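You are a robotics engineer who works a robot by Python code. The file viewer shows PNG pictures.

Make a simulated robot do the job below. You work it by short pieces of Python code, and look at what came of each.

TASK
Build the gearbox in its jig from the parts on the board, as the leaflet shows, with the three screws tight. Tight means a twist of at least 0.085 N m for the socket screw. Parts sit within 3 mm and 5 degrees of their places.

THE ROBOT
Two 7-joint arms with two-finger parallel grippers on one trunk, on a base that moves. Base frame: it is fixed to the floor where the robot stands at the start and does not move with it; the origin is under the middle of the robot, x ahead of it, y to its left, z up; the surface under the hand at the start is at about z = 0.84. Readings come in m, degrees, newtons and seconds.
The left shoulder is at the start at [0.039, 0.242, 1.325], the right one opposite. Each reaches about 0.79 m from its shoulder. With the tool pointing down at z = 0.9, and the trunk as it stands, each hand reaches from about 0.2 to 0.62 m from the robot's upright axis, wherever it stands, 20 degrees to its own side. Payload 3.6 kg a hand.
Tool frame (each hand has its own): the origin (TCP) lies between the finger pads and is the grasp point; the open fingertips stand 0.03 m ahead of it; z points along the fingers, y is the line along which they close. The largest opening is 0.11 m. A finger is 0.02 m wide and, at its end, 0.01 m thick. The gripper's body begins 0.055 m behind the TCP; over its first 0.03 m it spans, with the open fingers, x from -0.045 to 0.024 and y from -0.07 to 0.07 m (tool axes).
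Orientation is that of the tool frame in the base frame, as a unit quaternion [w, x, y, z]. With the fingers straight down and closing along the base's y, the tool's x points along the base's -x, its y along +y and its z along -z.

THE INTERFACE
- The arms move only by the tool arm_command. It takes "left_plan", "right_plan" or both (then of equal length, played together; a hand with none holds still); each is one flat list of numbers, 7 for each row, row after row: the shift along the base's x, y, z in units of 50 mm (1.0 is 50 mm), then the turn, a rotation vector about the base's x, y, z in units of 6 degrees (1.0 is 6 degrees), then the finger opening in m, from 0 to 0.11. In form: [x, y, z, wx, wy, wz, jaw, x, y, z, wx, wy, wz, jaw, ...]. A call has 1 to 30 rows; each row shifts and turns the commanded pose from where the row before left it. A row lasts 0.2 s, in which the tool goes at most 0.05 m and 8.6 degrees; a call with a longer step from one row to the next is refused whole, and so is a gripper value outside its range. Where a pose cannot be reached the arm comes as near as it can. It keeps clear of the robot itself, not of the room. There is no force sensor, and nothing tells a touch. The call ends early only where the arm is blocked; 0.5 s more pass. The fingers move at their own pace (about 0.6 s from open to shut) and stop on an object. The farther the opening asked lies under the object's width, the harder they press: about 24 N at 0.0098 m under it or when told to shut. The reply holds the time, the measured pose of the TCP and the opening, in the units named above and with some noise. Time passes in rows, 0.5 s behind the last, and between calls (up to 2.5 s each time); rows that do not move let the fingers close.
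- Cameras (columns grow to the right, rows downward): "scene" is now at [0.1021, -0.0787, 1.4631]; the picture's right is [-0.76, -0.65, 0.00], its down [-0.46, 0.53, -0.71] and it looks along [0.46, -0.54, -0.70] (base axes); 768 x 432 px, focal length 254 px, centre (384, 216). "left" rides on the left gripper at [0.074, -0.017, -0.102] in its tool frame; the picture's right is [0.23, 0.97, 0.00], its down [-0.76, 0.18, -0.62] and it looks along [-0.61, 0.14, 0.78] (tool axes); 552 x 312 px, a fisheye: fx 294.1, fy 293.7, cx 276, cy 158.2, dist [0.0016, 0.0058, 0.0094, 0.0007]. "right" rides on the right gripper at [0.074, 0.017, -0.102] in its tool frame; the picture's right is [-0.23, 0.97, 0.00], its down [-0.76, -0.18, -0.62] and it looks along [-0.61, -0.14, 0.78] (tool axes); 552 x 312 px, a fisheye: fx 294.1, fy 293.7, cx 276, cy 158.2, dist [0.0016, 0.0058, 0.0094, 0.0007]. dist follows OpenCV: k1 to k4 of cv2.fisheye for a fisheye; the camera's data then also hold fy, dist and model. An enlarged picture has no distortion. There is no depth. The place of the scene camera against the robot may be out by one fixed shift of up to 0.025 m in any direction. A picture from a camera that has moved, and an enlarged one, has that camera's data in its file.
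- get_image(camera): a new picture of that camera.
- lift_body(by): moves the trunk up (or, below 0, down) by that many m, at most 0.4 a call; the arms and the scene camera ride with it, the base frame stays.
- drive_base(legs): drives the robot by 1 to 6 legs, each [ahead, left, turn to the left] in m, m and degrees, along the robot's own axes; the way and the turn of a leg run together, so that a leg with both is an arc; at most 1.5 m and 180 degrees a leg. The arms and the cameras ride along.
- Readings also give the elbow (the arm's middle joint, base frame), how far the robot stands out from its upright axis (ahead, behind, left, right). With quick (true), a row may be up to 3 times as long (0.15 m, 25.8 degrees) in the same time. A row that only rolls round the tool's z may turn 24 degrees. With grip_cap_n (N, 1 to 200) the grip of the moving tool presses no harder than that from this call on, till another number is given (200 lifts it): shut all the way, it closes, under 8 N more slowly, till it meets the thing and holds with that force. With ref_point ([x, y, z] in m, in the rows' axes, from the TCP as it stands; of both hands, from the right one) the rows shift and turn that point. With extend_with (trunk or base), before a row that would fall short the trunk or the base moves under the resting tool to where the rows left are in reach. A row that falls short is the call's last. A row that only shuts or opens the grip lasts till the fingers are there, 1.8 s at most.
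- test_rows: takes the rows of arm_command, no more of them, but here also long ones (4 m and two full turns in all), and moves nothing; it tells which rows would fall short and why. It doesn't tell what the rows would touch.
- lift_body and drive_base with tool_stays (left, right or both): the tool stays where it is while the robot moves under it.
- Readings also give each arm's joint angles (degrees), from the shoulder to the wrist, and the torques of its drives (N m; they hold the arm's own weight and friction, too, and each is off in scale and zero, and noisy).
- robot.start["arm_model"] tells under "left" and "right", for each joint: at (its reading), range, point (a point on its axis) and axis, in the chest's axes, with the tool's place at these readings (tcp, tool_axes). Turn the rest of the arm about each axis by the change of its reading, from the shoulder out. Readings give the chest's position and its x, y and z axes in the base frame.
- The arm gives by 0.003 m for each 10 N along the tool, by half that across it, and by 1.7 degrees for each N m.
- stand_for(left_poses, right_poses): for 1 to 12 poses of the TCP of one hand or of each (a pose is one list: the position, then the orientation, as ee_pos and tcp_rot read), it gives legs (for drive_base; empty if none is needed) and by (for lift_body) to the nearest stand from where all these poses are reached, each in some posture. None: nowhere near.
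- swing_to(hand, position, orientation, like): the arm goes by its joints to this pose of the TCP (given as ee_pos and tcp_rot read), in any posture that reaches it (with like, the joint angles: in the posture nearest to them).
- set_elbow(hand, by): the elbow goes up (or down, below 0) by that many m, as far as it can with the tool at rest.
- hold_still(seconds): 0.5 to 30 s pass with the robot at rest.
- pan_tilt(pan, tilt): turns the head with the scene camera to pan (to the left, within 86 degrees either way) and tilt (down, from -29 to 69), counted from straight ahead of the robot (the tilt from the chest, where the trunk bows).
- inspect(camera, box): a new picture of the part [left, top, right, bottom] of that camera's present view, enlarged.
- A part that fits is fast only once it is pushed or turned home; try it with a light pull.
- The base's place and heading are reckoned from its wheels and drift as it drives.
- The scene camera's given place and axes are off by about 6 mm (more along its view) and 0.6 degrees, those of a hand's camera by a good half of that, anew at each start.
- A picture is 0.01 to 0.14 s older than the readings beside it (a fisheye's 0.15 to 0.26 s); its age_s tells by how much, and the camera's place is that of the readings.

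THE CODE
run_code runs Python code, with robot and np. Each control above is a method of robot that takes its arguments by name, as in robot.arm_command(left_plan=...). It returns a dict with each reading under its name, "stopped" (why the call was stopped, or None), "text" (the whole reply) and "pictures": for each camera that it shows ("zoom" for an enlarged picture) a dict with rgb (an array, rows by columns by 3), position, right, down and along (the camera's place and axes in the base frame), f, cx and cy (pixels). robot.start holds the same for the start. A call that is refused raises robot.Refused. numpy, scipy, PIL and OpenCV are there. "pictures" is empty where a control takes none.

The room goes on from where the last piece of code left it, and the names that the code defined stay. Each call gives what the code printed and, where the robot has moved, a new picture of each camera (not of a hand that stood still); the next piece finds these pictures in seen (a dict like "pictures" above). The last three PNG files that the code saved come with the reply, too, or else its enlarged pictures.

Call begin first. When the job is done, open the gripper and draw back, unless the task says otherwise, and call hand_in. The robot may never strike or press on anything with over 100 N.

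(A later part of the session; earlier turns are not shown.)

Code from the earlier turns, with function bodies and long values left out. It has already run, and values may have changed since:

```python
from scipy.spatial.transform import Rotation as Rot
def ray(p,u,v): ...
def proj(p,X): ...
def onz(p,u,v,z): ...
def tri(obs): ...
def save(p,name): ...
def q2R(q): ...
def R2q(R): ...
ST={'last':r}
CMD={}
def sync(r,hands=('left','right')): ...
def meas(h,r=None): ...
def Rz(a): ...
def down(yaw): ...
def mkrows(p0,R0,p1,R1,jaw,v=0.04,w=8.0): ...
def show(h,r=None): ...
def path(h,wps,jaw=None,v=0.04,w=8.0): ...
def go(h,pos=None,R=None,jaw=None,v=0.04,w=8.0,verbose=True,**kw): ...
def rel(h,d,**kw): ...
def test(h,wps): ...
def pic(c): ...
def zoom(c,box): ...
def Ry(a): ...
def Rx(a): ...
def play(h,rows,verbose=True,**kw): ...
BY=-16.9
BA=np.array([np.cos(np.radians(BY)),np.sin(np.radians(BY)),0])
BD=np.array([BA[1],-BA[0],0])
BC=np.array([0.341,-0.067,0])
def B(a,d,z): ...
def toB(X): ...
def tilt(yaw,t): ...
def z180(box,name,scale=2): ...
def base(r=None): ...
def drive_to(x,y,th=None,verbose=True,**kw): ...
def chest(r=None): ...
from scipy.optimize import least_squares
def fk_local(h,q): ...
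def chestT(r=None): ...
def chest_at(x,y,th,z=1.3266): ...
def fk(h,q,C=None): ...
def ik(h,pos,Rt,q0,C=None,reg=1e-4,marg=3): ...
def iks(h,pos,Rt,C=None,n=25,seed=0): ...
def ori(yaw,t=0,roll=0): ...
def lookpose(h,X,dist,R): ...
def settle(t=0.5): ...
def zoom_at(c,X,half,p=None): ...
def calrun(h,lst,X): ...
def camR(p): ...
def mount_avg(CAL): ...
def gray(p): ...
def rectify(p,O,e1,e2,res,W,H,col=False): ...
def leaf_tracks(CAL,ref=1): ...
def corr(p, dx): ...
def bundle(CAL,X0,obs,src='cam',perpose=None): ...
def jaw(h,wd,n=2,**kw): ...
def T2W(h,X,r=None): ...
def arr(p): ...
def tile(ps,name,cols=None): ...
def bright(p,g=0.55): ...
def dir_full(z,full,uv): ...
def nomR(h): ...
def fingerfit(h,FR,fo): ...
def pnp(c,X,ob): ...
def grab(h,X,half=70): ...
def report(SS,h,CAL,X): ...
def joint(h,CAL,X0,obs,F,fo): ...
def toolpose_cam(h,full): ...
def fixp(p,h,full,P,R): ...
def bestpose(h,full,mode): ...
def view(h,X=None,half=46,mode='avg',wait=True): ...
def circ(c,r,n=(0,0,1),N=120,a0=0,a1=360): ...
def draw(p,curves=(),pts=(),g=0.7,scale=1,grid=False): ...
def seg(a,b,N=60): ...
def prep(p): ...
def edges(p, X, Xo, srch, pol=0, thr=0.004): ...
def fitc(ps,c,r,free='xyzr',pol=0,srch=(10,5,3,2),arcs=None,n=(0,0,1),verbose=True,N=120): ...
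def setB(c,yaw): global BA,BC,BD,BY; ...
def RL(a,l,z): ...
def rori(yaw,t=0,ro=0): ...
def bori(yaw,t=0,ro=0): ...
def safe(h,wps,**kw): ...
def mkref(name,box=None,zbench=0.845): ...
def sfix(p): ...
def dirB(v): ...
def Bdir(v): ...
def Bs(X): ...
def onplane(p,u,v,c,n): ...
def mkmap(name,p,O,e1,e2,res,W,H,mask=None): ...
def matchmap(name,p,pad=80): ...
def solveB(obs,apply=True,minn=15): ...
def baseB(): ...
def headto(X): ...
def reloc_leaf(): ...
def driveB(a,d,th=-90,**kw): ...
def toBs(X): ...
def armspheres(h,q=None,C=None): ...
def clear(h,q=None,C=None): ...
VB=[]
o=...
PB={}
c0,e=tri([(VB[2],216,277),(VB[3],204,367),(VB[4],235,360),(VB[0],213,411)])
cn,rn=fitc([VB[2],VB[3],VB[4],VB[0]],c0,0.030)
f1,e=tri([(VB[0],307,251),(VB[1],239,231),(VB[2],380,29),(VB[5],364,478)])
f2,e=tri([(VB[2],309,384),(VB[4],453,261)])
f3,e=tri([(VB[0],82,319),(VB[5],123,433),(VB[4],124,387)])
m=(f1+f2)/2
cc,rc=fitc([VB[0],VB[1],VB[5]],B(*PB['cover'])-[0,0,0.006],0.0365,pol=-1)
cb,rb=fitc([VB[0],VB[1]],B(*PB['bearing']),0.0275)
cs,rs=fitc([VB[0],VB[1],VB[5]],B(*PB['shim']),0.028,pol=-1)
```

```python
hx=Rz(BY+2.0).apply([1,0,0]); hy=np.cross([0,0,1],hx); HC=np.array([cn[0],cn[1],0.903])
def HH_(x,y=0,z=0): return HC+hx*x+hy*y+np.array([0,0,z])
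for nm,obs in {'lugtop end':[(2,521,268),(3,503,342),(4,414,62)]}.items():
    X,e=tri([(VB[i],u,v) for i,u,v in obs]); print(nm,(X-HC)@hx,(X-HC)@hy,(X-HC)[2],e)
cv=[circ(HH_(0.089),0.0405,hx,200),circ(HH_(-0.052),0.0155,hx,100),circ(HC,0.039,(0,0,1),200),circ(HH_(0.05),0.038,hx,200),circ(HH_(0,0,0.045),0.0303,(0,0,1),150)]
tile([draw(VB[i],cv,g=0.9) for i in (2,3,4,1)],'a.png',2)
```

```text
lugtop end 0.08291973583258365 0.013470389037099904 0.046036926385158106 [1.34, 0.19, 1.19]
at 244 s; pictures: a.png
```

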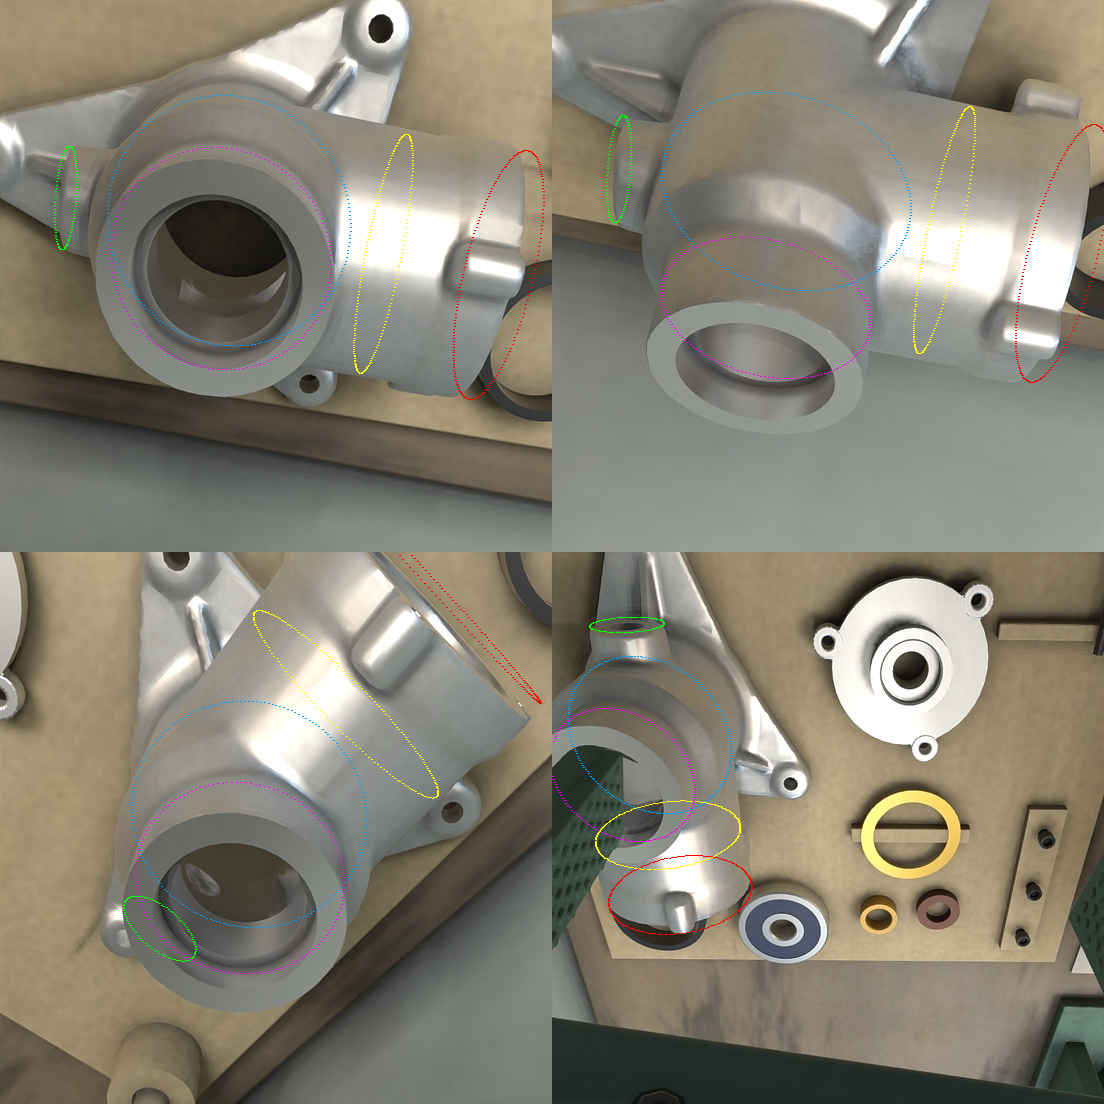

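```python
def Cb(a,d,th,z=1.335):
    X=B(a,d,0); return chest_at(X[0],X[1],BY+th,z)
for (a,d,th,z) in [(0.55,-0.30,-90,1.335),(0.55,-0.27,-90,1.45),(0.8,-0.28,-90,1.335),(0.8,-0.28,-135,1.335),(0.3,-0.28,-90,1.4)]:
    C=Cb(a,d,th,z)
    for phi in (30,40):
        for nm,R in (('A',bori(90,phi)),('B',bori(-90,-phi))):
            P=B(0.544,0.151,0.956+0.028)-R.apply([0,0,0.02])
            s=iks('left',P,R,C,n=10)
            print((a,d,th,z),phi,nm,[(round(m),np.round(q).astype(int).tolist(),np.round(toB(el),2).tolist()) for m,q,el in s[:2]])
```

```text
(0.55, -0.3, -90, 1.335) 30 A [(9, [68, -14, -60, 25, 116, -136, -92], [0.69, 0.01, 1.22]), (3, [86, -18, -144, 25, -61, 108, -4], [0.68, 0.03, 1.27])]
(0.55, -0.3, -90, 1.335) 30 B [(9, [67, -14, -56, 26, 114, -137, 89], [0.69, 0.01, 1.22]), (6, [80, -13, -112, 26, 158, -116, 75], [0.69, 0.03, 1.26])]
(0.55, -0.3, -90, 1.335) 40 A []
(0.55, -0.3, -90, 1.335) 40 B []
(0.55, -0.27, -90, 1.45) 30 A []
(0.55, -0.27, -90, 1.45) 30 B []
(0.55, -0.27, -90, 1.45) 40 A []
(0.55, -0.27, -90, 1.45) 40 B []
(0.8, -0.28, -90, 1.335) 30 A []
(0.8, -0.28, -90, 1.335) 30 B []
(0.8, -0.28, -90, 1.335) 40 A []
(0.8, -0.28, -90, 1.335) 40 B []
(0.8, -0.28, -135, 1.335) 30 A [(34, [55, 16, -45, 60, 119, -130, -57], [0.81, 0.15, 1.16]), (3, [98, 13, -144, 59, -39, 74, 36], [0.76, 0.17, 1.34])]
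(0.8, -0.28, -135, 1.335) 30 B [(36, [70, 24, -80, 60, -112, 104, -136], [0.82, 0.18, 1.22]), (32, [63, 21, -64, 60, -129, 115, -140], [0.82, 0.17, 1.2])]
(0.8, -0.28, -135, 1.335) 40 A [(25, [56, 11, -35, 46, 123, -139, -59], [0.79, 0.13, 1.17]), (3, [91, -16, 144, 46, 30, 108, -12], [0.68, 0.09, 1.3])]
(0.8, -0.28, -135, 1.335) 40 B [(23, [70, 19, -80, 46, -105, 111, -149], [0.8, 0.17, 1.22]), (21, [65, 18, -67, 46, -121, 118, -151], [0.8, 0.16, 1.2])]
(0.3, -0.28, -90, 1.4) 30 A [(15, [49, 20, -47, 56, 117, -149, -95], [0.63, -0.02, 1.21]), (10, [57, 25, -67, 56, -154, 132, -20], [0.65, -0.0, 1.24])]
(0.3, -0.28, -90, 1.4) 30 B [(5, [87, -18, 138, 56, 21, 89, 133], [0.46, 0.05, 1.35]), (3, [45, -16, 36, 56, 64, 161, 88], [0.47, -0.02, 1.2])]
(0.3, -0.28, -90, 1.4) 40 A [(30, [66, 15, -90, 32, -133, 131, -31], [0.6, 0.03, 1.27]), (11, [75, -12, 124, 32, -87, -117, -155], [0.5, 0.04, 1.29])]
(0.3, -0.28, -90, 1.4) 40 B [(12, [77, -11, 133, 32, 9, 114, 130], [0.5, 0.04, 1.3]), (11, [75, -12, 125, 32, -88, -117, 25], [0.5, 0.04, 1.29])]
at 244 s; pictures: none, as the robot has not moved
```

```python
im=mkmap('board5',VB[5],B(0.02,0.25,0.85),BA,BD,0.0005,640,560)
im=mkmap('board0',VB[0],B(0.10,0.28,0.85),BA,BD,0.0005,680,640)
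PB['cover']=toB(cc); PB['shim']=toB(cs); PB['bearing']=toB(cb)
VBB=(BC.copy(),BY)
def torq(h,n=6):
    A=[settle(0.5)[h+'_joint torques'] for _ in range(n)]; return np.mean(A,0)
Rg=bori(-88)
r=safe('left',[(B(0.2,0.45,1.09),Rg),(np.r_[cn[:2],1.04],Rg)],jaw=0.085); print(clear('left'))
v=view('left',cn,70,mode='cmd'); c1,_=fitc(v,cn,rn,free='xyz'); print((c1-cn)*1000)
tq0=torq('left'); q0=ST['last']['left_joint angles']; print(tq0)
tile([draw(v,[circ(c1,rn)])],'a.png')
```

```text
left t=245.7 pos=[ 0.4582 -0.6328  1.0399] err_mm=[-0.6  0.4 -0.1] rot_err=[-0.02 -0.16  0.12] grip=0.0847 q=[93.4, 91.4, -109.5, 100.5, 110.8, -84.8, 36.2] stop=None
{'leaf': 0.163, 'il': 9, 'wall': 0.048, 'iw': 32, 'elbow': array([0.24, 0.24, 1.32])}
circle [ 0.4576 -0.6341  0.9689] dia mm 60.55 med px [0.3] n [118]
[-1.2269 -0.9074 -0.3576]
[ 6.7567 -0.215   6.925   0.6517  0.03    0.1217  0.0767]
at 249 s; pictures: scene, left, a.png
```

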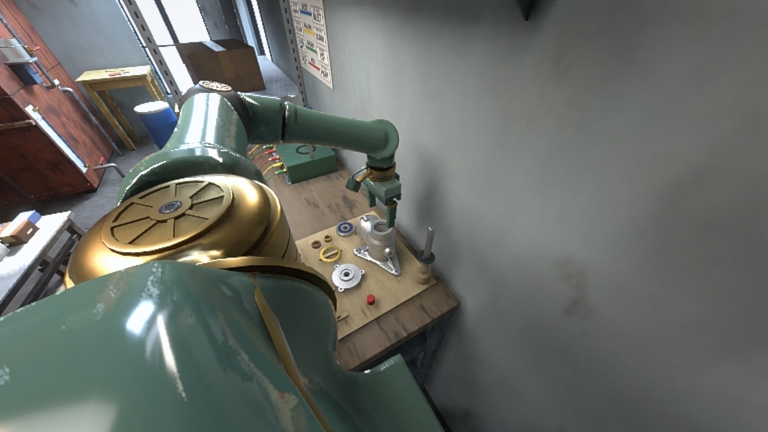

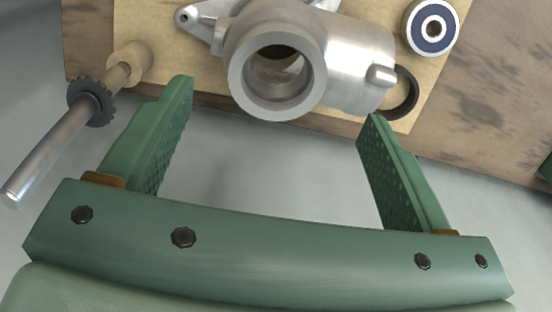

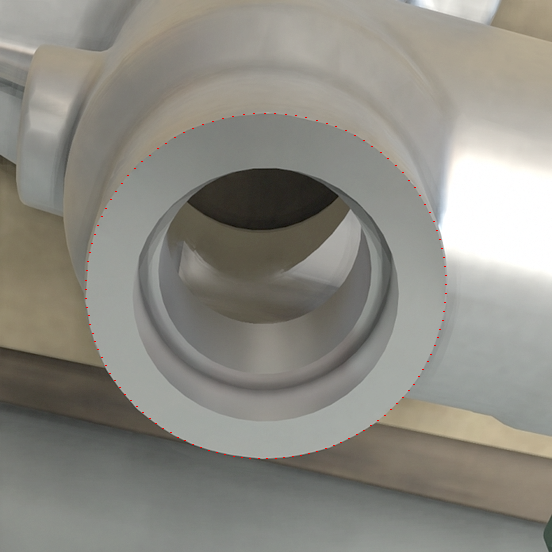

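```python
r=go('left',np.r_[c1[:2],0.978],v=0.015)
r=jaw('left',0.0,4); show('left')
va=view('left',c1,80,mode='cmd'); ca,_=fitc(va,c1,rn,free='xyz',arcs=[[(20,130),(200,310)]])
def intool(v,X): return v['R'].T@(np.array(X)-v['P'])
print(intool(va,ca))
r=rel('left',[0,0,0.015],v=0.004)
vb=view('left',c1+[0,0,0.015],80,mode='cmd'); cb_,_=fitc(vb,ca+[0,0,0.015],rn,free='xyz',arcs=[[(20,130),(200,310)]]); print(intool(vb,cb_))
print(torq('left')-tq0)
tile([draw(va,[circ(ca,rn)]),draw(vb,[circ(cb_,rn)])],'a.png')
```

```text
left t=250.6 pos=[ 0.457  -0.6346  0.9769] err_mm=[-0.6 -0.5 -1.1] rot_err=[-0.02 -0.16  0.21] grip=0.0847 q=[85.9, 86.1, -113.6, 95.1, 105.5, -70.0, 31.5] stop=None
left t=251.8 pos=[ 0.4572 -0.6347  0.9768] err_mm=[-0.4 -0.6 -1.2] rot_err=[-0.27 -0.21 -0.21] grip=0.062 q=[85.8, 86.0, -113.6, 95.0, 105.6, -70.0, 31.0] stop=None
circle [ 0.4577 -0.6336  0.9689] dia mm 60.55 med px [0.38] n [72]
[0.0005 0.     0.0091]
left t=253.5 pos=[ 0.4573 -0.6344  0.9931] err_mm=[-0.3 -0.3  0.1] rot_err=[-0.23  0.11 -0.21] grip=0.062 q=[87.1, 87.5, -111.8, 96.5, 106.9, -73.6, 32.0] stop=None
circle [ 0.4577 -0.6336  0.9839] dia mm 60.55 med px [0.35] n [71]
[0.0005 0.     0.0091]
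[ 4.2483  1.355   3.0583  0.0467 -0.1067 -0.0617 -0.0133]
at 257 s; pictures: scene, left, a.png
```

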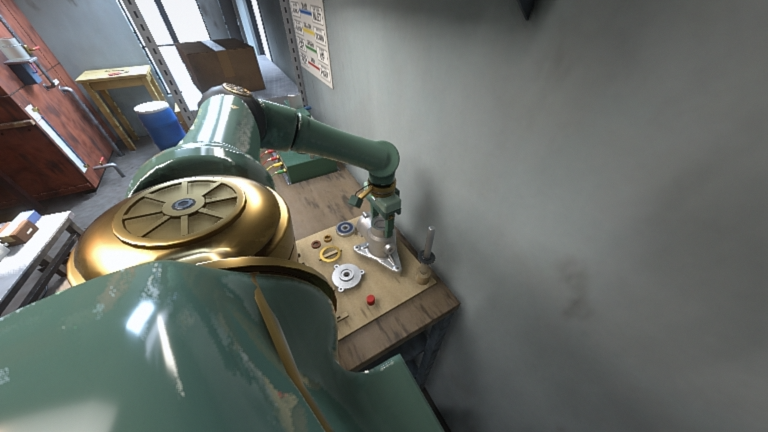

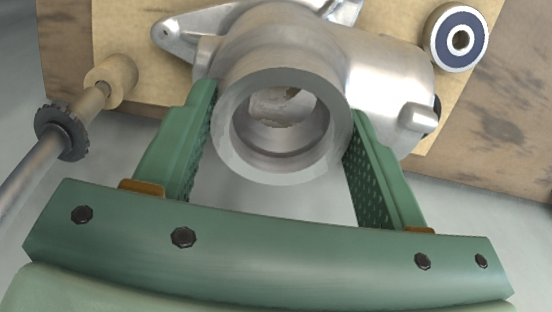

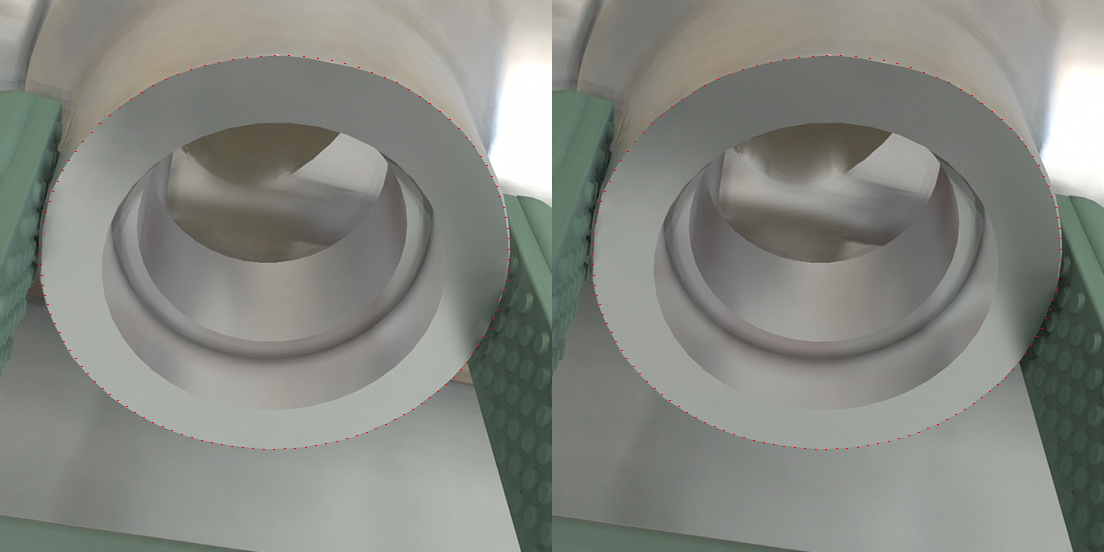

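```python
r=rel('left',[0,0,0.06],v=0.015); r=go('left',np.r_[cn[:2],1.04],v=0.01); tq1=torq('left'); print(tq1-tq0)
def jac_z(h):
    q=np.array(ST['last'][h+'_joint angles']); p0=fk(h,q)[0]; return np.array([(fk(h,q+np.eye(7)[i]*0.1)[0]-p0)/np.radians(0.1) for i in range(7)])
print('lever',jac_z('left')[:,2])
r=safe('left',[(B(0.22,0.48,1.12),None),(B(0.2,0.38,1.2),None),(RL(0.17,0.50,1.29),None)],v=0.025)
print(clear('left'))
```

```text
left t=258.9 pos=[ 0.4584 -0.6347  1.0531] err_mm=[ 0.8 -0.6  0.1] rot_err=[-0.09 -0.07 -0.04] grip=0.062 q=[91.5, 91.8, -104.8, 101.0, 112.6, -88.2, 37.3] stop=None
left t=259.8 pos=[ 0.4579 -0.6337  1.0397] err_mm=[-0.9 -0.5 -0.3] rot_err=[-0.09 -0.07 -0.04] grip=0.062 q=[89.9, 91.3, -105.8, 100.5, 110.9, -84.9, 36.1] stop=None
[ 3.7317  1.0067  3.7133 -0.0017 -0.105  -0.0883 -0.0033]
lever [ 0.295   0.0146  0.3016  0.0077 -0.0002  0.0003  0.    ]
left t=266.2 pos=[ 0.4657 -0.466   1.2907] err_mm=[-1.7 -3.4  0.7] rot_err=[-0.09 -0.07 -0.04] grip=0.062 q=[74.6, 125.0, -49.2, 126.0, 161.4, -130.8, 56.8] stop=None
{'leaf': 0.18, 'il': 1, 'wall': 0.211, 'iw': 32, 'elbow': array([0.2 , 0.07, 1.4 ])}
at 266 s; pictures: scene, left
```

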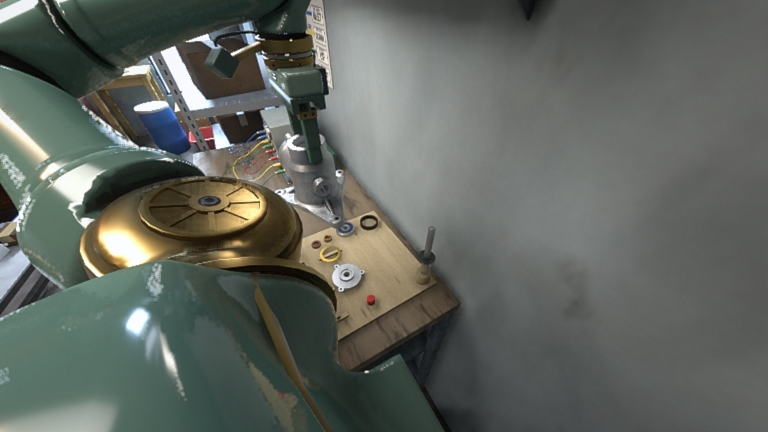

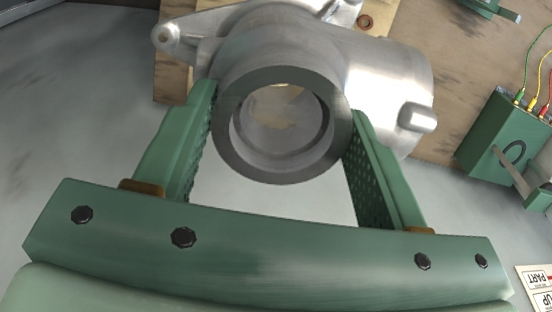

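```python
def toF(a=0.55,d=-0.325):
    ok=driveB(-0.315,0.0) and driveB(-0.28,-0.158) and driveB(-0.10,-0.46) and driveB(a-0.05,-0.44)
    if not ok: print('drive stopped',baseB()); return False
    r=robot.pan_tilt(pan=-15,tilt=40); ST['last']=r; settle(); reloc_leaf()
    ok=driveB(a,d); r=robot.pan_tilt(pan=0,tilt=45); ST['last']=r; settle(); reloc_leaf(); sync(ST['last']); return ok
def toE(a=-0.315,d=0.18):
    b=baseB(); ok=driveB(b[0]-0.08,-0.44) and driveB(-0.10,-0.46)
    if not ok: print('drive stopped',baseB()); return False
    headto(B(0.2,0.1,0.95)); settle(); reloc_leaf()
    ok=driveB(-0.28,-0.158) and driveB(-0.315,0.0) and driveB(a,d)
    headto(B(0.22,0.42,0.87)); sync(settle()); return ok
# COM offset from wrist torques
q=np.array(q0); p,R,pts=fk('left',q,Cb(-0.3169,0.1792,-89.4))
A=[];bq=[]
for i in (4,5):
    dq=np.eye(7)[i]*0.1; R2=fk('left',q+dq,Cb(-0.3169,0.1792,-89.4))[1]; ax=Rot.from_matrix(R2@R.T).as_rotvec()/np.radians(0.1)
    A.append([np.cross(ax,BA)[2],np.cross(ax,BD)[2]]); bq.append((tq1-tq0)[i]/12.4)
print('COM offset a,d',np.linalg.solve(A,bq))
print(toF(0.50,-0.33), ST['last']['left_grip_width'])
```

```text
COM offset a,d [ 0.0096 -0.0035]
reloc n 610 shift mm [-6.8 -0.8] yaw -0.32 med px 0.62
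base in bench [  0.4661  -0.4311 -90.474 ]
reloc n 707 shift mm [ 3.2 -2.8] yaw -0.07 med px 0.14
base in bench [  0.499   -0.3302 -89.7011]
True 0.062
at 285 s; pictures: scene, right, left, 531_zoom.png, 536_zoom.png
```

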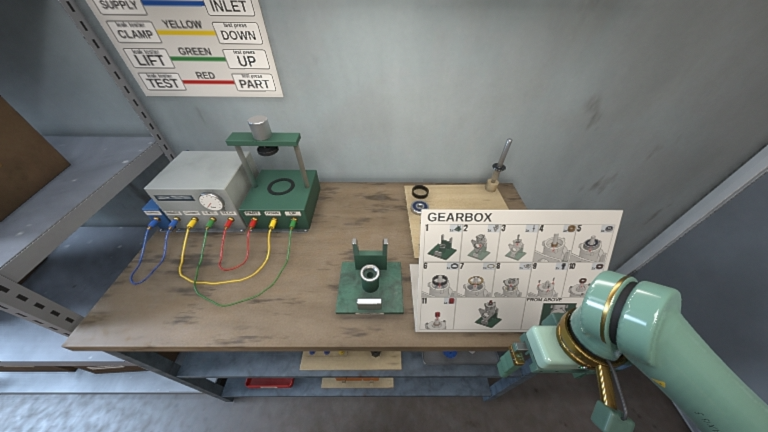

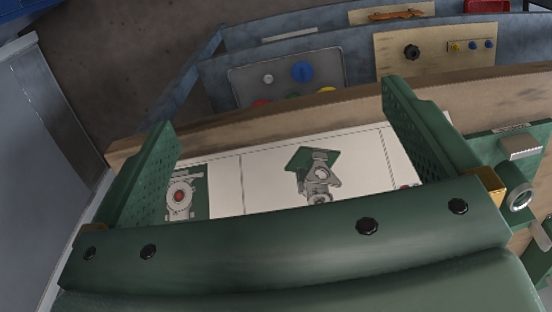

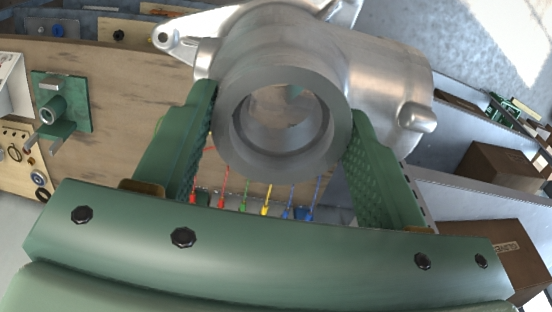

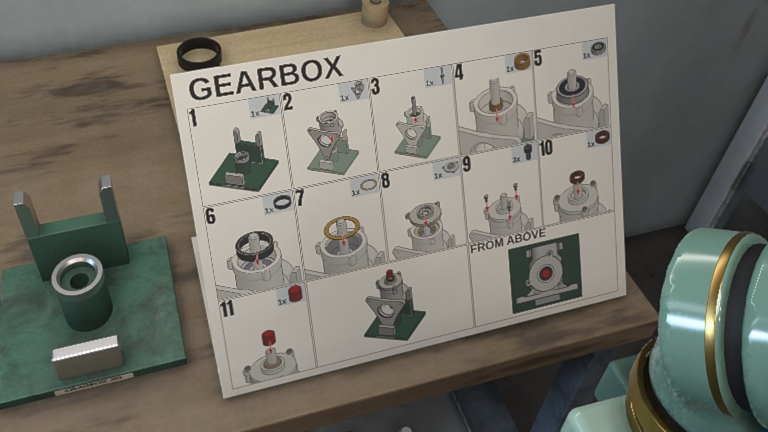

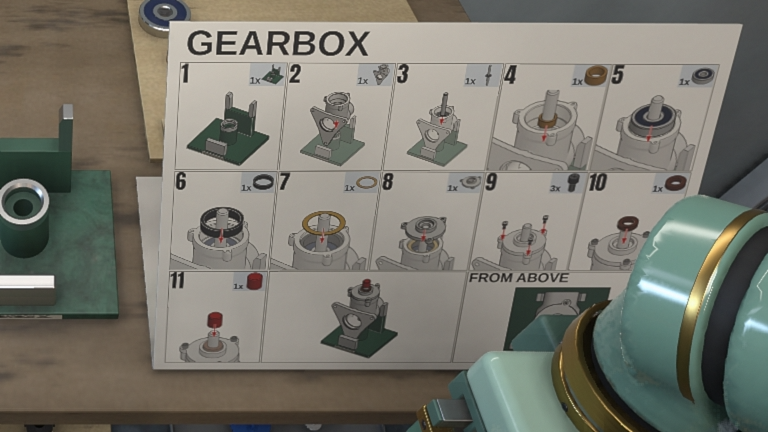

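```python
p=sfix(seen['scene'])
print('tube',[np.round(toB(onz(p,*uv,0.845))[:2],3) for uv in [(290,235),(283,265),(270,287),(250,301),(225,305)]])
print('edge',[np.round(toB(onz(p,*uv,0.843))[:2],3) for uv in [(200,349),(300,349),(400,348)]],'jig',np.round(toB(onz(p,336,313,0.85)),3))
print(test('left',[(B(0.80,0.02,1.2),bori(-88)),(B(0.72,0.095,1.1),bori(-45)),(B(0.72,0.095,1.05),bori(0)),(B(0.72,0.095,0.97),bori(0))])['text'])
print(test('left',[(B(0.80,0.02,1.2),bori(-88)),(B(0.80,0.02,1.2),bori(-180)),(B(0.80,0.02,1.2),bori(-270)),(B(0.72,0.095,1.1),bori(-360)),(B(0.72,0.095,0.97),bori(0))])['text'])
print(ST['last']['left_joint angles'])
for m,q,el in iks('left',B(0.72,0.095,0.97),bori(0),n=12): print(round(m),np.round(q),toB(el))
for m,q,el in iks('left',B(0.72,0.03,0.897),bori(-90,90),n=12): print('H',round(m),np.round(q),toB(el))
for m,q,el in iks('left',B(0.72,0.25,1.0),bori(-90,0),n=12): print('V',round(m),np.round(q),toB(el))
```

```text
tube [array([0.812, 0.336]), array([0.803, 0.221]), array([0.818, 0.15 ]), array([0.857, 0.11 ]), array([0.917, 0.099])]
edge [array([ 0.929, -0.006]), array([ 0.7  , -0.005]), array([ 0.471, -0.003])] jig [0.628 0.076 0.85 ]
every row is in reach
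left hand would fall short: row 5 (row 5: joint 6, 7 at its end (1 is at the shoulder); short by 0.009 m and 0.0 degrees; another posture of the arm reaches the last pose; with extend_with the robot looks for a place from which the rows are in reach)
[74.4, 125.0, -49.0, 125.8, 161.6, -130.9, 56.8]
26 [  69.   45.  -90.  102. -138.   92.  -59.] [ 0.9434 -0.0731  1.235 ]
17 [  59.   44.  -77.  102. -147.  101.  -66.] [ 0.9406 -0.0873  1.2035]
16 [  58.   44.  -76.  102. -148.  102.  -66.] [ 0.94   -0.0886  1.2007]
3 [  29.   26.  -30.  102.  161.  142. -111.] [ 0.8637 -0.1448  1.0849]
H 26 [ -1.  37. -59.  93. -72. -72. 146.] [ 0.9092 -0.2966  1.0683]
H 20 [ -22.   14.  -19.   93. -123.  -37.  152.] [ 0.8079 -0.3933  1.0442]
H 9 [  51.   30. -138.   93.   81.  135.  -89.] [ 0.88   -0.0977  1.1299]
H 3 [  51.   30. -138.   93.    2. -135. -169.] [ 0.8803 -0.098   1.1298]
H 3 [-22. -20.  18.  93. -59.  38.  24.] [ 0.6429 -0.3913  1.0531]
H 3 [  51.   30. -138.   93.    1. -135. -169.] [ 0.881  -0.0987  1.1296]
V 35 [  57.   12.  -33.   54.   76. -122.   60.] [ 0.7938 -0.0293  1.1707]
V 27 [  53.    4.  -14.   54.   59. -129.   55.] [ 0.7566 -0.035   1.1547]
V 15 [  95.   17. -132.   54.  138.  -70.   47.] [0.8157 0.0124 1.325 ]
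V 3 [  99.  -18.  144.   54. -114.  -64.   -2.] [0.6602 0.0103 1.341 ]
V 3 [  97.  -20.  139.   54. -109.  -66.   -3.] [0.6538 0.0086 1.3354]
at 285 s; pictures: scene
```

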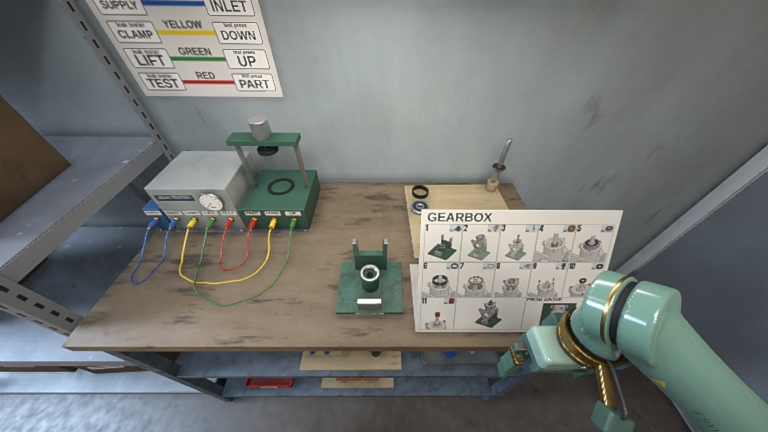

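```python
def fz(h,n=2):
    t=torq(h,n); J=jac_z(h); return t,J
def force(h,t,t0):
    J=jac_z(h)[:4]; return -np.linalg.lstsq(J,(t-t0)[:4],rcond=None)[0]   # force on the tool, base axes
r=safe('left',[(B(0.80,0.05,1.2),bori(-88)),(B(0.73,0.085,1.12),bori(-45)),(B(0.73,0.085,1.06),bori(0))],v=0.025,w=6)
r=safe('left',[(B(0.73,0.085,0.982),bori(0))],v=0.012)
t0=torq('left',3)
for i in range(12):
    r=rel('left',[0,0,-0.0015],verbose=False); t=torq('left',2); F=force('left',t,t0)
    print(round(CMD['left'][0][2],4),ST['last']['left_ee_pos'][2],np.round(F,1),np.round(t-t0,2))
    if F[2]>7: break
```

```text
left t=291.8 pos=[ 1.0601 -0.3577  1.0594] err_mm=[ 1.3  1.3 -0.6] rot_err=[-0.  -0.  -0.1] grip=0.062 q=[112.0, 43.2, -130.9, 112.2, 112.7, -70.1, 172.3] stop=None
left t=293.8 pos=[ 1.0591 -0.3593  0.9801] err_mm=[ 0.3 -0.3 -1.9] rot_err=[ 0.11 -0.02 -0.1 ] grip=0.062 q=[100.3, 40.0, -131.7, 105.9, 101.9, -62.1, 172.0] stop=None
0.9805 0.98 [-0.9 -0.8 -1.6] [ 0.26  0.16 -0.06  0.22 -0.02 -0.03 -0.04]
0.979 0.9797 [-1.1 -0.4 -1.2] [ 0.14  0.41 -0.02  0.04 -0.05 -0.02  0.03]
0.9775 0.9775 [-0.   0.5  0. ] [ 0.35 -0.2  -0.23 -0.21 -0.02  0.01  0.  ]
0.976 0.9755 [-0.6 -1.1 -1.4] [ 0.18 -0.03 -0.11  0.36 -0.01 -0.02  0.  ]
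0.9745 0.9752 [-0.2 -1.2 -1.6] [ 0.06  0.07  0.34  0.45 -0.03 -0.06 -0.  ]
0.973 0.9735 [-0.7 -1.  -2. ] [ 0.32  0.14  0.12  0.3  -0.03  0.   -0.03]
0.9715 0.9715 [-0.8 -0.9 -1.5] [ 0.2   0.15 -0.05  0.26 -0.04  0.01 -0.  ]
0.97 0.9704 [-1.1 -1.1 -0.5] [-0.26  0.21 -0.47  0.29 -0.02 -0.03 -0.04]
0.9685 0.97 [-0.7 -0.5  2.7] [-1.42  0.39 -0.73  0.08 -0.04  0.02 -0.04]
0.967 0.9705 [-0.6 -1.6  3.9] [-2.05 -0.06 -1.51  0.53  0.    0.27 -0.01]
0.9655 0.9704 [-0.6 -1.6 11. ] [-4.81  0.09 -3.1   0.44  0.1   0.11  0.  ]
at 311 s; pictures: scene, left
```

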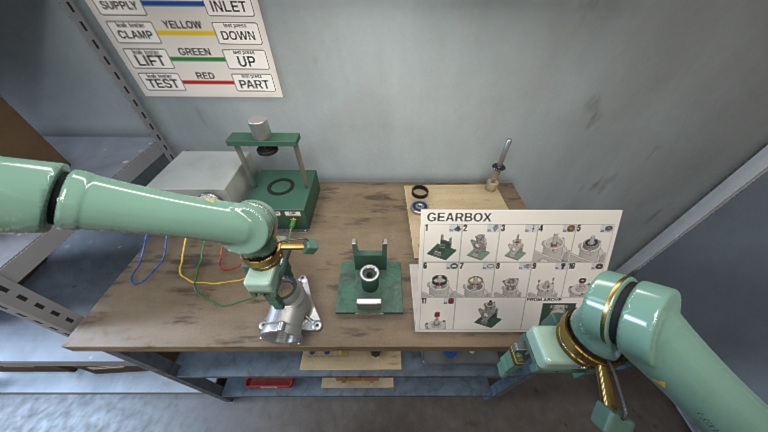

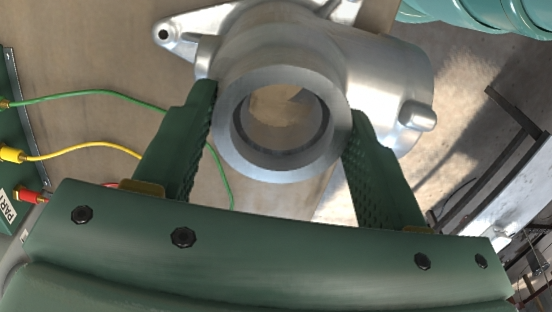

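```python
r=rel('left',[0,0,0.003],verbose=False); r=jaw('left',0.085,3); show('left')
r=rel('left',[0,0,0.07],v=0.02)
r=jaw('left',0.11); 
r=safe('left',[(B(0.73,0.085,1.08),bori(-90))])
X=B(0.73,0.085,0.961); VH=[view('left',X-[0,0,0.05],100,mode='cmd')]
r=safe('left',[(B(0.73,0.0,1.04),bori(-90,10))]); VH.append(view('left',B(0.73,0.06,0.91),100,mode='cmd'))
cn2,_=fitc(VH,X,rn,free='xyz'); print(toB(cn2))
tile([draw(v,[circ(cn2,rn)],g=0.9) for v in VH],'a.png')
```

```text
left t=312.7 pos=[ 1.0596 -0.3585  0.969 ] err_mm=[0.8 0.5 0.5] rot_err=[ 0.11 -0.02  0.01] grip=0.085 q=[97.5, 40.4, -130.1, 104.7, 100.4, -62.4, 171.8] stop=None
left t=314.7 pos=[ 1.0575 -0.3578  1.0376] err_mm=[-1.3  1.2 -0.9] rot_err=[ 0.11 -0.02  0.01] grip=0.085 q=[108.0, 42.6, -130.3, 110.6, 109.6, -68.5, 172.3] stop=None
left t=318.3 pos=[ 1.0568 -0.358   1.0782] err_mm=[-2.   1.  -1.8] rot_err=[ 0.02  0.16 -0.17] grip=0.1103 q=[106.1, 48.0, -118.6, 112.9, 114.7, -82.1, 85.6] stop=None
left t=319.9 pos=[ 1.0843 -0.2769  1.0388] err_mm=[ 2.   0.3 -1.2] rot_err=[ 0.06 -0.19 -0.06] grip=0.1103 q=[100.8, 56.5, -124.3, 136.3, 84.2, -79.2, 108.3] stop=None
circle [ 1.0596 -0.3582  0.9601] dia mm 60.55 med px [0.16, 0.96] n [119, 68]
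[0.7305 0.084  0.9601]
at 320 s; pictures: scene, left, a.png
```

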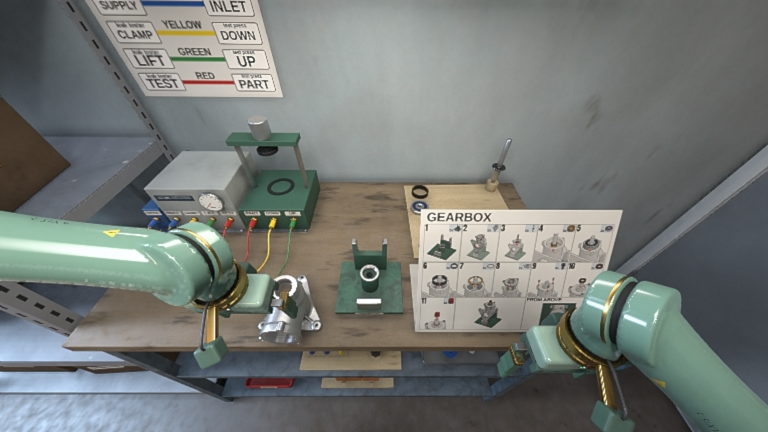

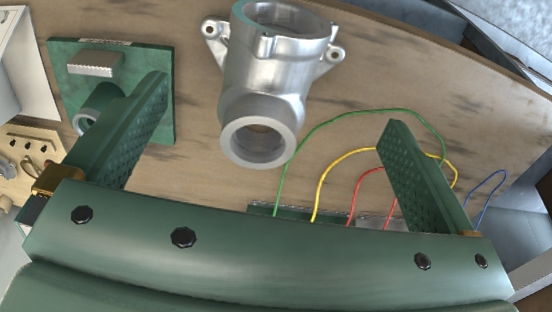

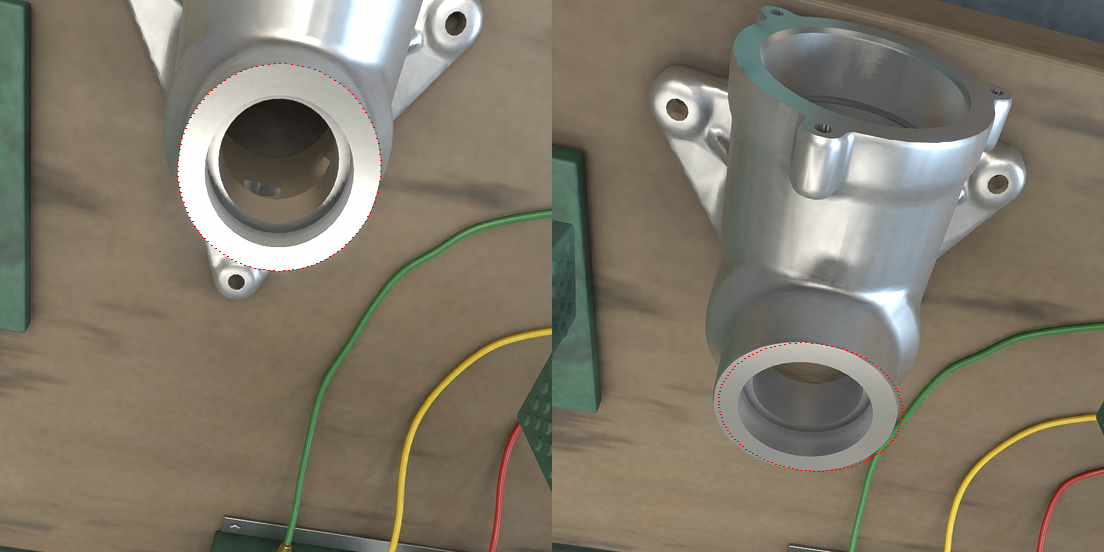

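```python
zt=0.855
g1=onz(VH[1],125,109,zt); g2=onz(VH[1],446,183,zt); g2b=onz(VH[0],456,23,zt); g3=onz(VH[0],236,282,zt)
print(toB(g1),toB(g2),toB(g2b),toB(g3), np.linalg.norm(g1-g2))
print('yaw',np.degrees(np.arctan2(*(g2-g1)[1::-1]))-BY, np.degrees(np.arctan2(*(cn2-g3)[1::-1]))-BY-90)
print('apex',toB(onz(VH[0],234,299,0.845)))
for nm,Rv,Rh in (('camdown',bori(-90,0),bori(-90,90)),('camup',bori(90,0),bori(90,-90))):
    print(nm,Rh.apply([0,0,1])@BD)
    wps=[(B(0.73,-0.02,1.06),bori(-90 if nm=='camdown' else -180)),(B(0.73,-0.02,1.06),Rv)]
    Rm=Rot.from_rotvec((Rh*Rv.inv()).as_rotvec()*0.5)*Rv
    wps+=[(B(0.73,-0.04,1.0),Rm),(B(0.73,-0.05,0.895),Rh),(B(0.73,0.015,0.895),Rh),(B(0.73,0.10,0.995),Rm),(B(0.73,0.24,1.01),Rv),(B(0.73,0.2,1.11),Rv),(B(0.545,0.15,1.11),Rv)]
    print(test('left',wps)['text'])
```

```text
[0.6648 0.0445 0.855 ] [0.792  0.0434 0.855 ] [0.7943 0.0435 0.855 ] [0.7313 0.1715 0.855 ] 0.1272190500659204
yaw 0.4866801413591535 0.5528512971472992
apex [0.7328 0.1859 0.845 ]
camdown 1.0
left hand would fall short: row 3, 4, 5 (row 3: joint 4 at its end (1 is at the shoulder); short by 0.042 m and 31.0 degrees; another posture of the arm reaches the last pose; with extend_with the robot looks for a place from which the rows are in reach)
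camup 0.9999999999999999
left hand would fall short: row 3, 4, 5 (row 3: joint 4 at its end (1 is at the shoulder); short by 0.041 m and 31.0 degrees; another posture of the arm reaches the last pose; with extend_with the robot looks for a place from which the rows are in reach)
at 320 s; pictures: scene
```

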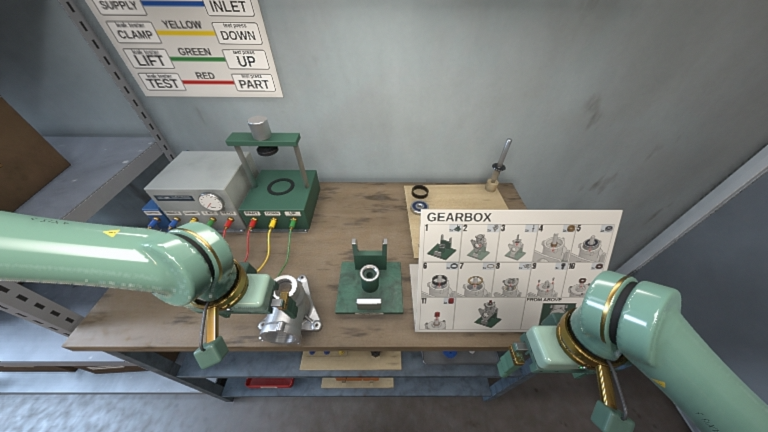

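```python
def tipup(al,P0,R0,apex):
    Q=Rot.from_rotvec(BA*np.radians(al)*SG); return apex+Q.apply(P0-apex),Q*R0
SG=1 if (Rot.from_rotvec(BA*0.1).apply(-BD))[2]>0 else -1
apex=B(0.7315,0.186,0.841)
for a_ in (0.73,0.85):
  for z_ in (0.9,0.82):
    wps=[(B(a_,-0.09,1.02),bori(-90,0)),(B(a_,-0.09,z_),bori(-90,0)),(B(a_,-0.06,z_),bori(-90,45)),(B(a_,-0.06,z_),bori(-90,90)),(B(0.73,-0.05,0.895),bori(-90,90))]
    wps+=[tipup(al,B(0.73,0.015,0.895),bori(-90,90),apex) for al in (0,15,30,45,60,75,90)]
    print(a_,z_,test('left',wps)['text'])
print([np.round(toB(tipup(al,B(0.73,0.015,0.895),bori(-90,90),apex)[0]),3) for al in (0,15,30,45,60,75,90)])
```

```text
0.73 0.9 left hand would fall short: row 1 (row 1: joint 4 at its end (1 is at the shoulder); short by 0.013 m and 1.0 degrees; another posture of the arm reaches the last pose; with extend_with the robot looks for a place from which the rows are in reach)
0.73 0.82 left hand would fall short: row 1 (row 1: joint 4 at its end (1 is at the shoulder); short by 0.013 m and 1.0 degrees; another posture of the arm reaches the last pose; with extend_with the robot looks for a place from which the rows are in reach)
0.85 0.9 every row is in reach
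0.85 0.82 every row is in reach
[array([0.73 , 0.015, 0.895]), array([0.73 , 0.035, 0.937]), array([0.73 , 0.065, 0.973]), array([0.73 , 0.103, 1.   ]), array([0.73 , 0.147, 1.016]), array([0.73 , 0.194, 1.02 ]), array([0.73 , 0.24 , 1.012])]
at 320 s; pictures: scene
```

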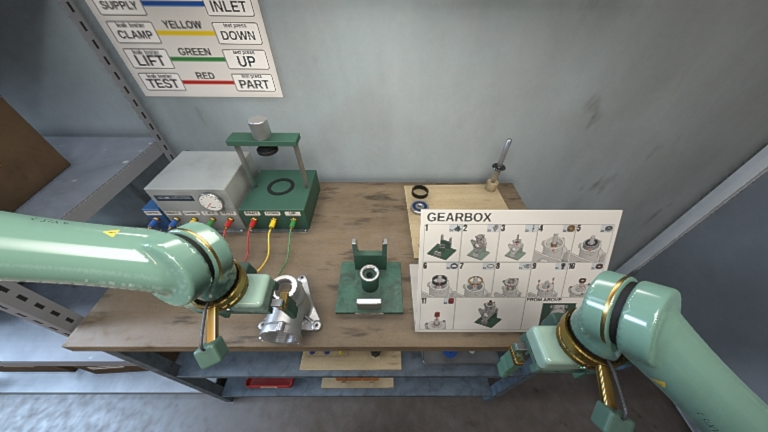

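```python
wps=[(B(0.85,-0.02,1.04),bori(-90,0)),(B(0.85,-0.09,1.02),bori(-90,0)),(B(0.85,-0.09,0.9),bori(-90,0)),(B(0.85,-0.07,0.9),bori(-90,45)),(B(0.85,-0.07,0.9),bori(-89.5,90)),(B(0.73,-0.07,0.895),bori(-89.5,90))]
r=safe('left',wps,v=0.03,w=6); print(ST['last']['left_elbow'],toB(ST['last']['left_elbow']))
RC=B(0.73,0.001,0.895)
v=view('left',RC,110,mode='cmd')
tile([draw(v,[circ(RC,0.0405,BD,200)],g=0.9)],'a.png')
```

```text
left t=328.5 pos=[ 1.1007 -0.2081  0.8943] err_mm=[-0.9  1.9 -0.7] rot_err=[-0.1   0.13 -0.02] grip=0.1103 q=[-4.0, 43.8, -75.3, 97.6, -64.8, -95.4, 156.0] stop=None
[1.366, -0.0303, 1.0906] [ 0.9347 -0.3156  1.0906]
at 329 s; pictures: scene, left, a.png
```

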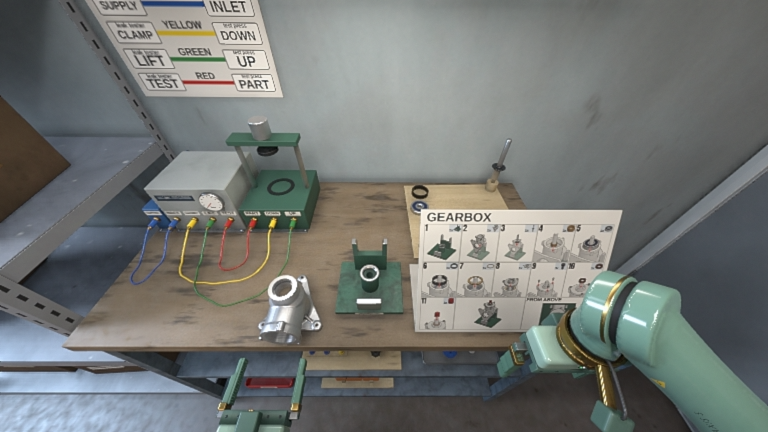

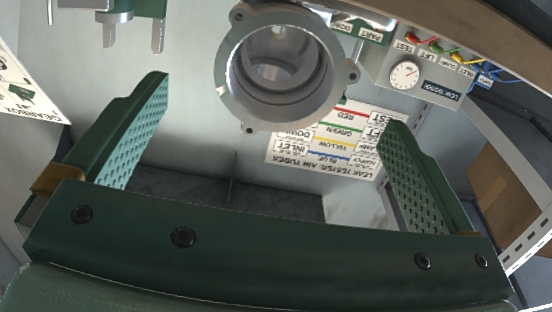

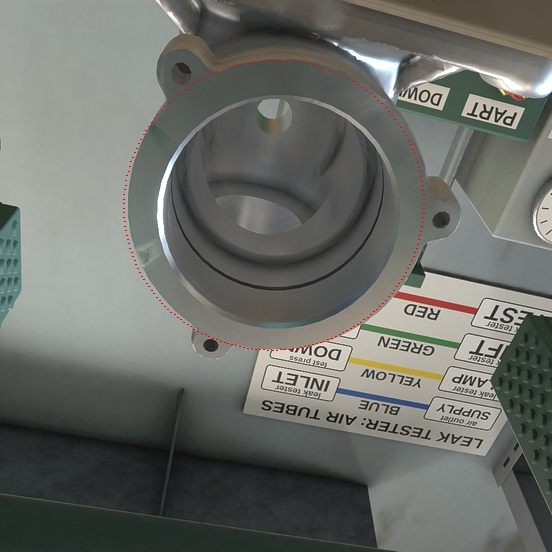

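```python
nb=Rz(0.5).apply(BD)
c_,r_=fitc(v,RC,0.0405,free='xyz',n=nb,srch=(6,4,2)); print(toB(c_))
Hs=[onplane(v,*uv,c_,nb) for uv in [(181,72),(441,219),(210,345)]]
m=np.mean(Hs,0); print(toB(m))
for X in Hs:
    d=dirB(X-m); print(np.round(d*1000,1),round(np.hypot(d[0],d[2])*1000,2),round(np.degrees(np.arctan2(d[2],d[0])),1))
fitc(v,m,0.0325,free='r',n=nb,srch=(6,4,2))
```

```text
circle [ 1.0833 -0.2782  0.8943] dia mm 81.0 med px [0.41] n [96]
[0.7312 0.0006 0.8943]
[0.7312 0.0006 0.8941]
[-31.1   0.3 -31.3] 44.08 -134.8
[ 42.5  -0.4 -11.4] 44.04 -15.0
[-11.5   0.1  42.7] 44.18 105.1
circle [ 1.0833 -0.2782  0.8941] dia mm 65.5 med px [0.33] n [117]
at 329 s; pictures: none, as the robot has not moved
```

```python
ah=Rz(0.5).apply(BA)
Rroll=Rot.from_rotvec(np.cross(ah,[0,0,1])*np.radians(15))
Rg=Rroll*bori(-89.5,90); print(dirB(Rg.apply([0,1,0])))
RCm=m.copy(); Pg=RCm+nb*0.010
apex=B(0.7322,0.186,0.8405)
def tipup(al,P0,R0,apex):
    Q=Rot.from_rotvec(ah*np.radians(al)*SG); return apex+Q.apply(P0-apex),Q*R0
print(test('left',[(RCm-nb*0.05,Rg),(Pg,Rg)]+[tipup(al,Pg,Rg,apex) for al in (15,30,45,60,75,90)])['text'])
r=safe('left',[(RCm-nb*0.05,Rg)],v=0.02,w=5)
r=safe('left',[(Pg,Rg)],v=0.01)
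t0=torq('left',2)
r=jaw('left',0.0,4); show('left'); print(force('left',torq('left',2),t0))
v=view('left',RCm,100,mode='cmd'); tile([draw(v,[circ(RCm,0.0405,nb,200)],g=0.9)],'a.png')
```

```text
[ 0.9659 -0.0084  0.2588]
every row is in reach
left t=330.5 pos=[ 1.0963 -0.2298  0.8935] err_mm=[-0.3  0.2 -0.6] rot_err=[-0.16  0.12 -0.34] grip=0.1103 q=[-0.7, 43.7, -75.7, 96.9, -63.3, -93.4, 140.4] stop=None
left t=332.1 pos=[ 1.0791 -0.2875  0.8953] err_mm=[-1.5  0.3  1.2] rot_err=[-0.22  0.18 -0.3 ] grip=0.1103 q=[6.8, 42.3, -75.2, 94.0, -60.5, -86.9, 137.8] stop=None
left t=334.3 pos=[ 1.079  -0.2876  0.8949] err_mm=[-1.6  0.2  0.8] rot_err=[-0.03  0.28  0.19] grip=0.0831 q=[6.6, 42.0, -75.0, 93.9, -60.2, -87.0, 137.6] stop=None
[-1.6336 -0.0765 -4.9146]
at 336 s; pictures: scene, left, a.png
```

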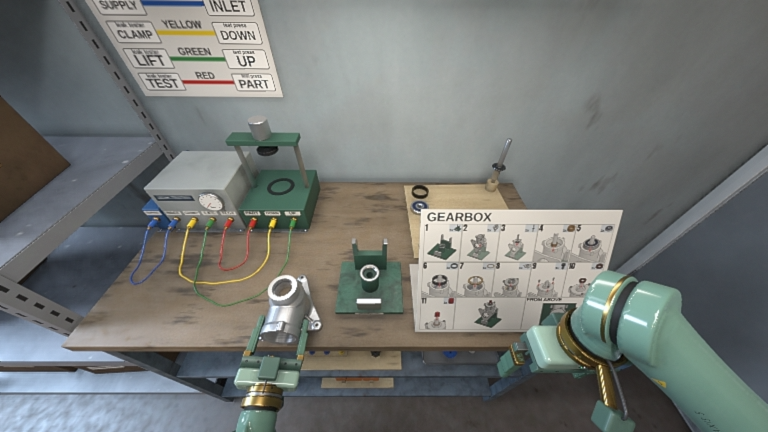

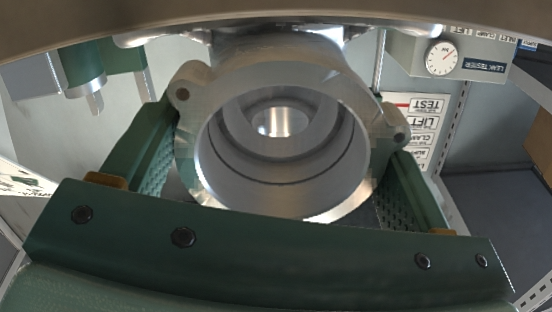

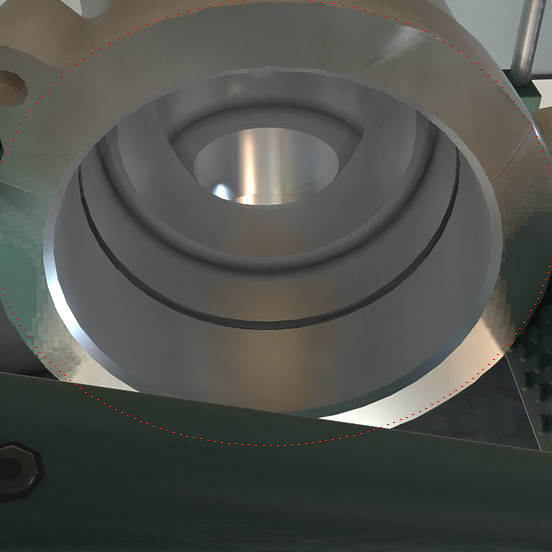

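```python
def rawpose(h): return CMD[h][0].copy(),CMD[h][1].as_matrix()
vref=view('left',T2W('left',[0,0,0.0]),110,mode='cmd')
def tip_to(a0,a1,st=2.5):
    return play('left',path('left',[tipup(al,Pg,Rg,apex) for al in np.arange(a0+st,a1+1e-6,st)]))
def rimfit(v,verbose=True):
    # rim chamfer circle in tool axes: centre and tilt
    P,R=v['P'],v['R']; x=np.array(RIM0)
    for s_ in (8,4,2):
        def mk(x,dr=0):
            n=R@np.array([x[3],x[4],1.]); return circ(P+R@x[:3],0.03275+dr,n,160)
        def mk2(x,dr=0):
            t=np.radians(np.linspace(-125,125,100)); Q=Rot.from_rotvec([-x[4],x[3],0]); return P+(x[:3]+Q.apply((0.03275+dr)*np.c_[np.cos(t),np.sin(t),0*t]))@R.T
        e=edges(v,mk2(x),mk2(x,0.0005),s_)
        s=least_squares(lambda y:np.sum((proj(v,mk2(x+y*1e-3))-e[0])*e[1],1)[e[2]],np.zeros(5),loss='cauchy',f_scale=0.7); x=x+s.x*1e-3
    if verbose: print('rim in tool mm',np.round(x[:3]*1000,2),'tilt deg',np.round(np.degrees(x[3:]),2),'med',np.median(np.abs(s.fun)).round(2))
    return x,mk2(x)
RIM0=[0,0,-0.010,0,0]
x,cu=rimfit(vref); RIM0=x
tip_to(0,10); v1=view('left',T2W('left',[0,0,0.0]),110,mode='cmd'); x1,cu1=rimfit(v1)
tip_to(10,30); v2=view('left',T2W('left',[0,0,0.0]),110,mode='cmd'); x2,cu2=rimfit(v2)
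tile([draw(vref,[cu]),draw(v2,[cu2])],'a.png')
```

```text
rim in tool mm [-0.9   0.85 -9.28] tilt deg [0.81 1.17] med 0.25
left t=337.6 pos=[ 1.078  -0.2983  0.9218] err_mm=[ 0.6  1.  -2. ] rot_err=[ 0.52  0.23 -0.2 ] grip=0.083 q=[8.4, 49.1, -73.5, 109.3, -46.5, -79.6, 121.9] stop=None
rim in tool mm [-0.4   0.84 -9.35] tilt deg [0.09 0.99] med 0.33
left t=340.0 pos=[ 1.0661 -0.3356  0.9749] err_mm=[-1.1  0.7  0.3] rot_err=[ 0.59 -0.11  0.09] grip=0.083 q=[19.5, 55.3, -67.7, 126.8, -3.6, -78.7, 95.0] stop=None
rim in tool mm [ 0.13  0.47 -9.35] tilt deg [0.86 1.87] med 0.35
at 341 s; pictures: scene, left, a.png
```

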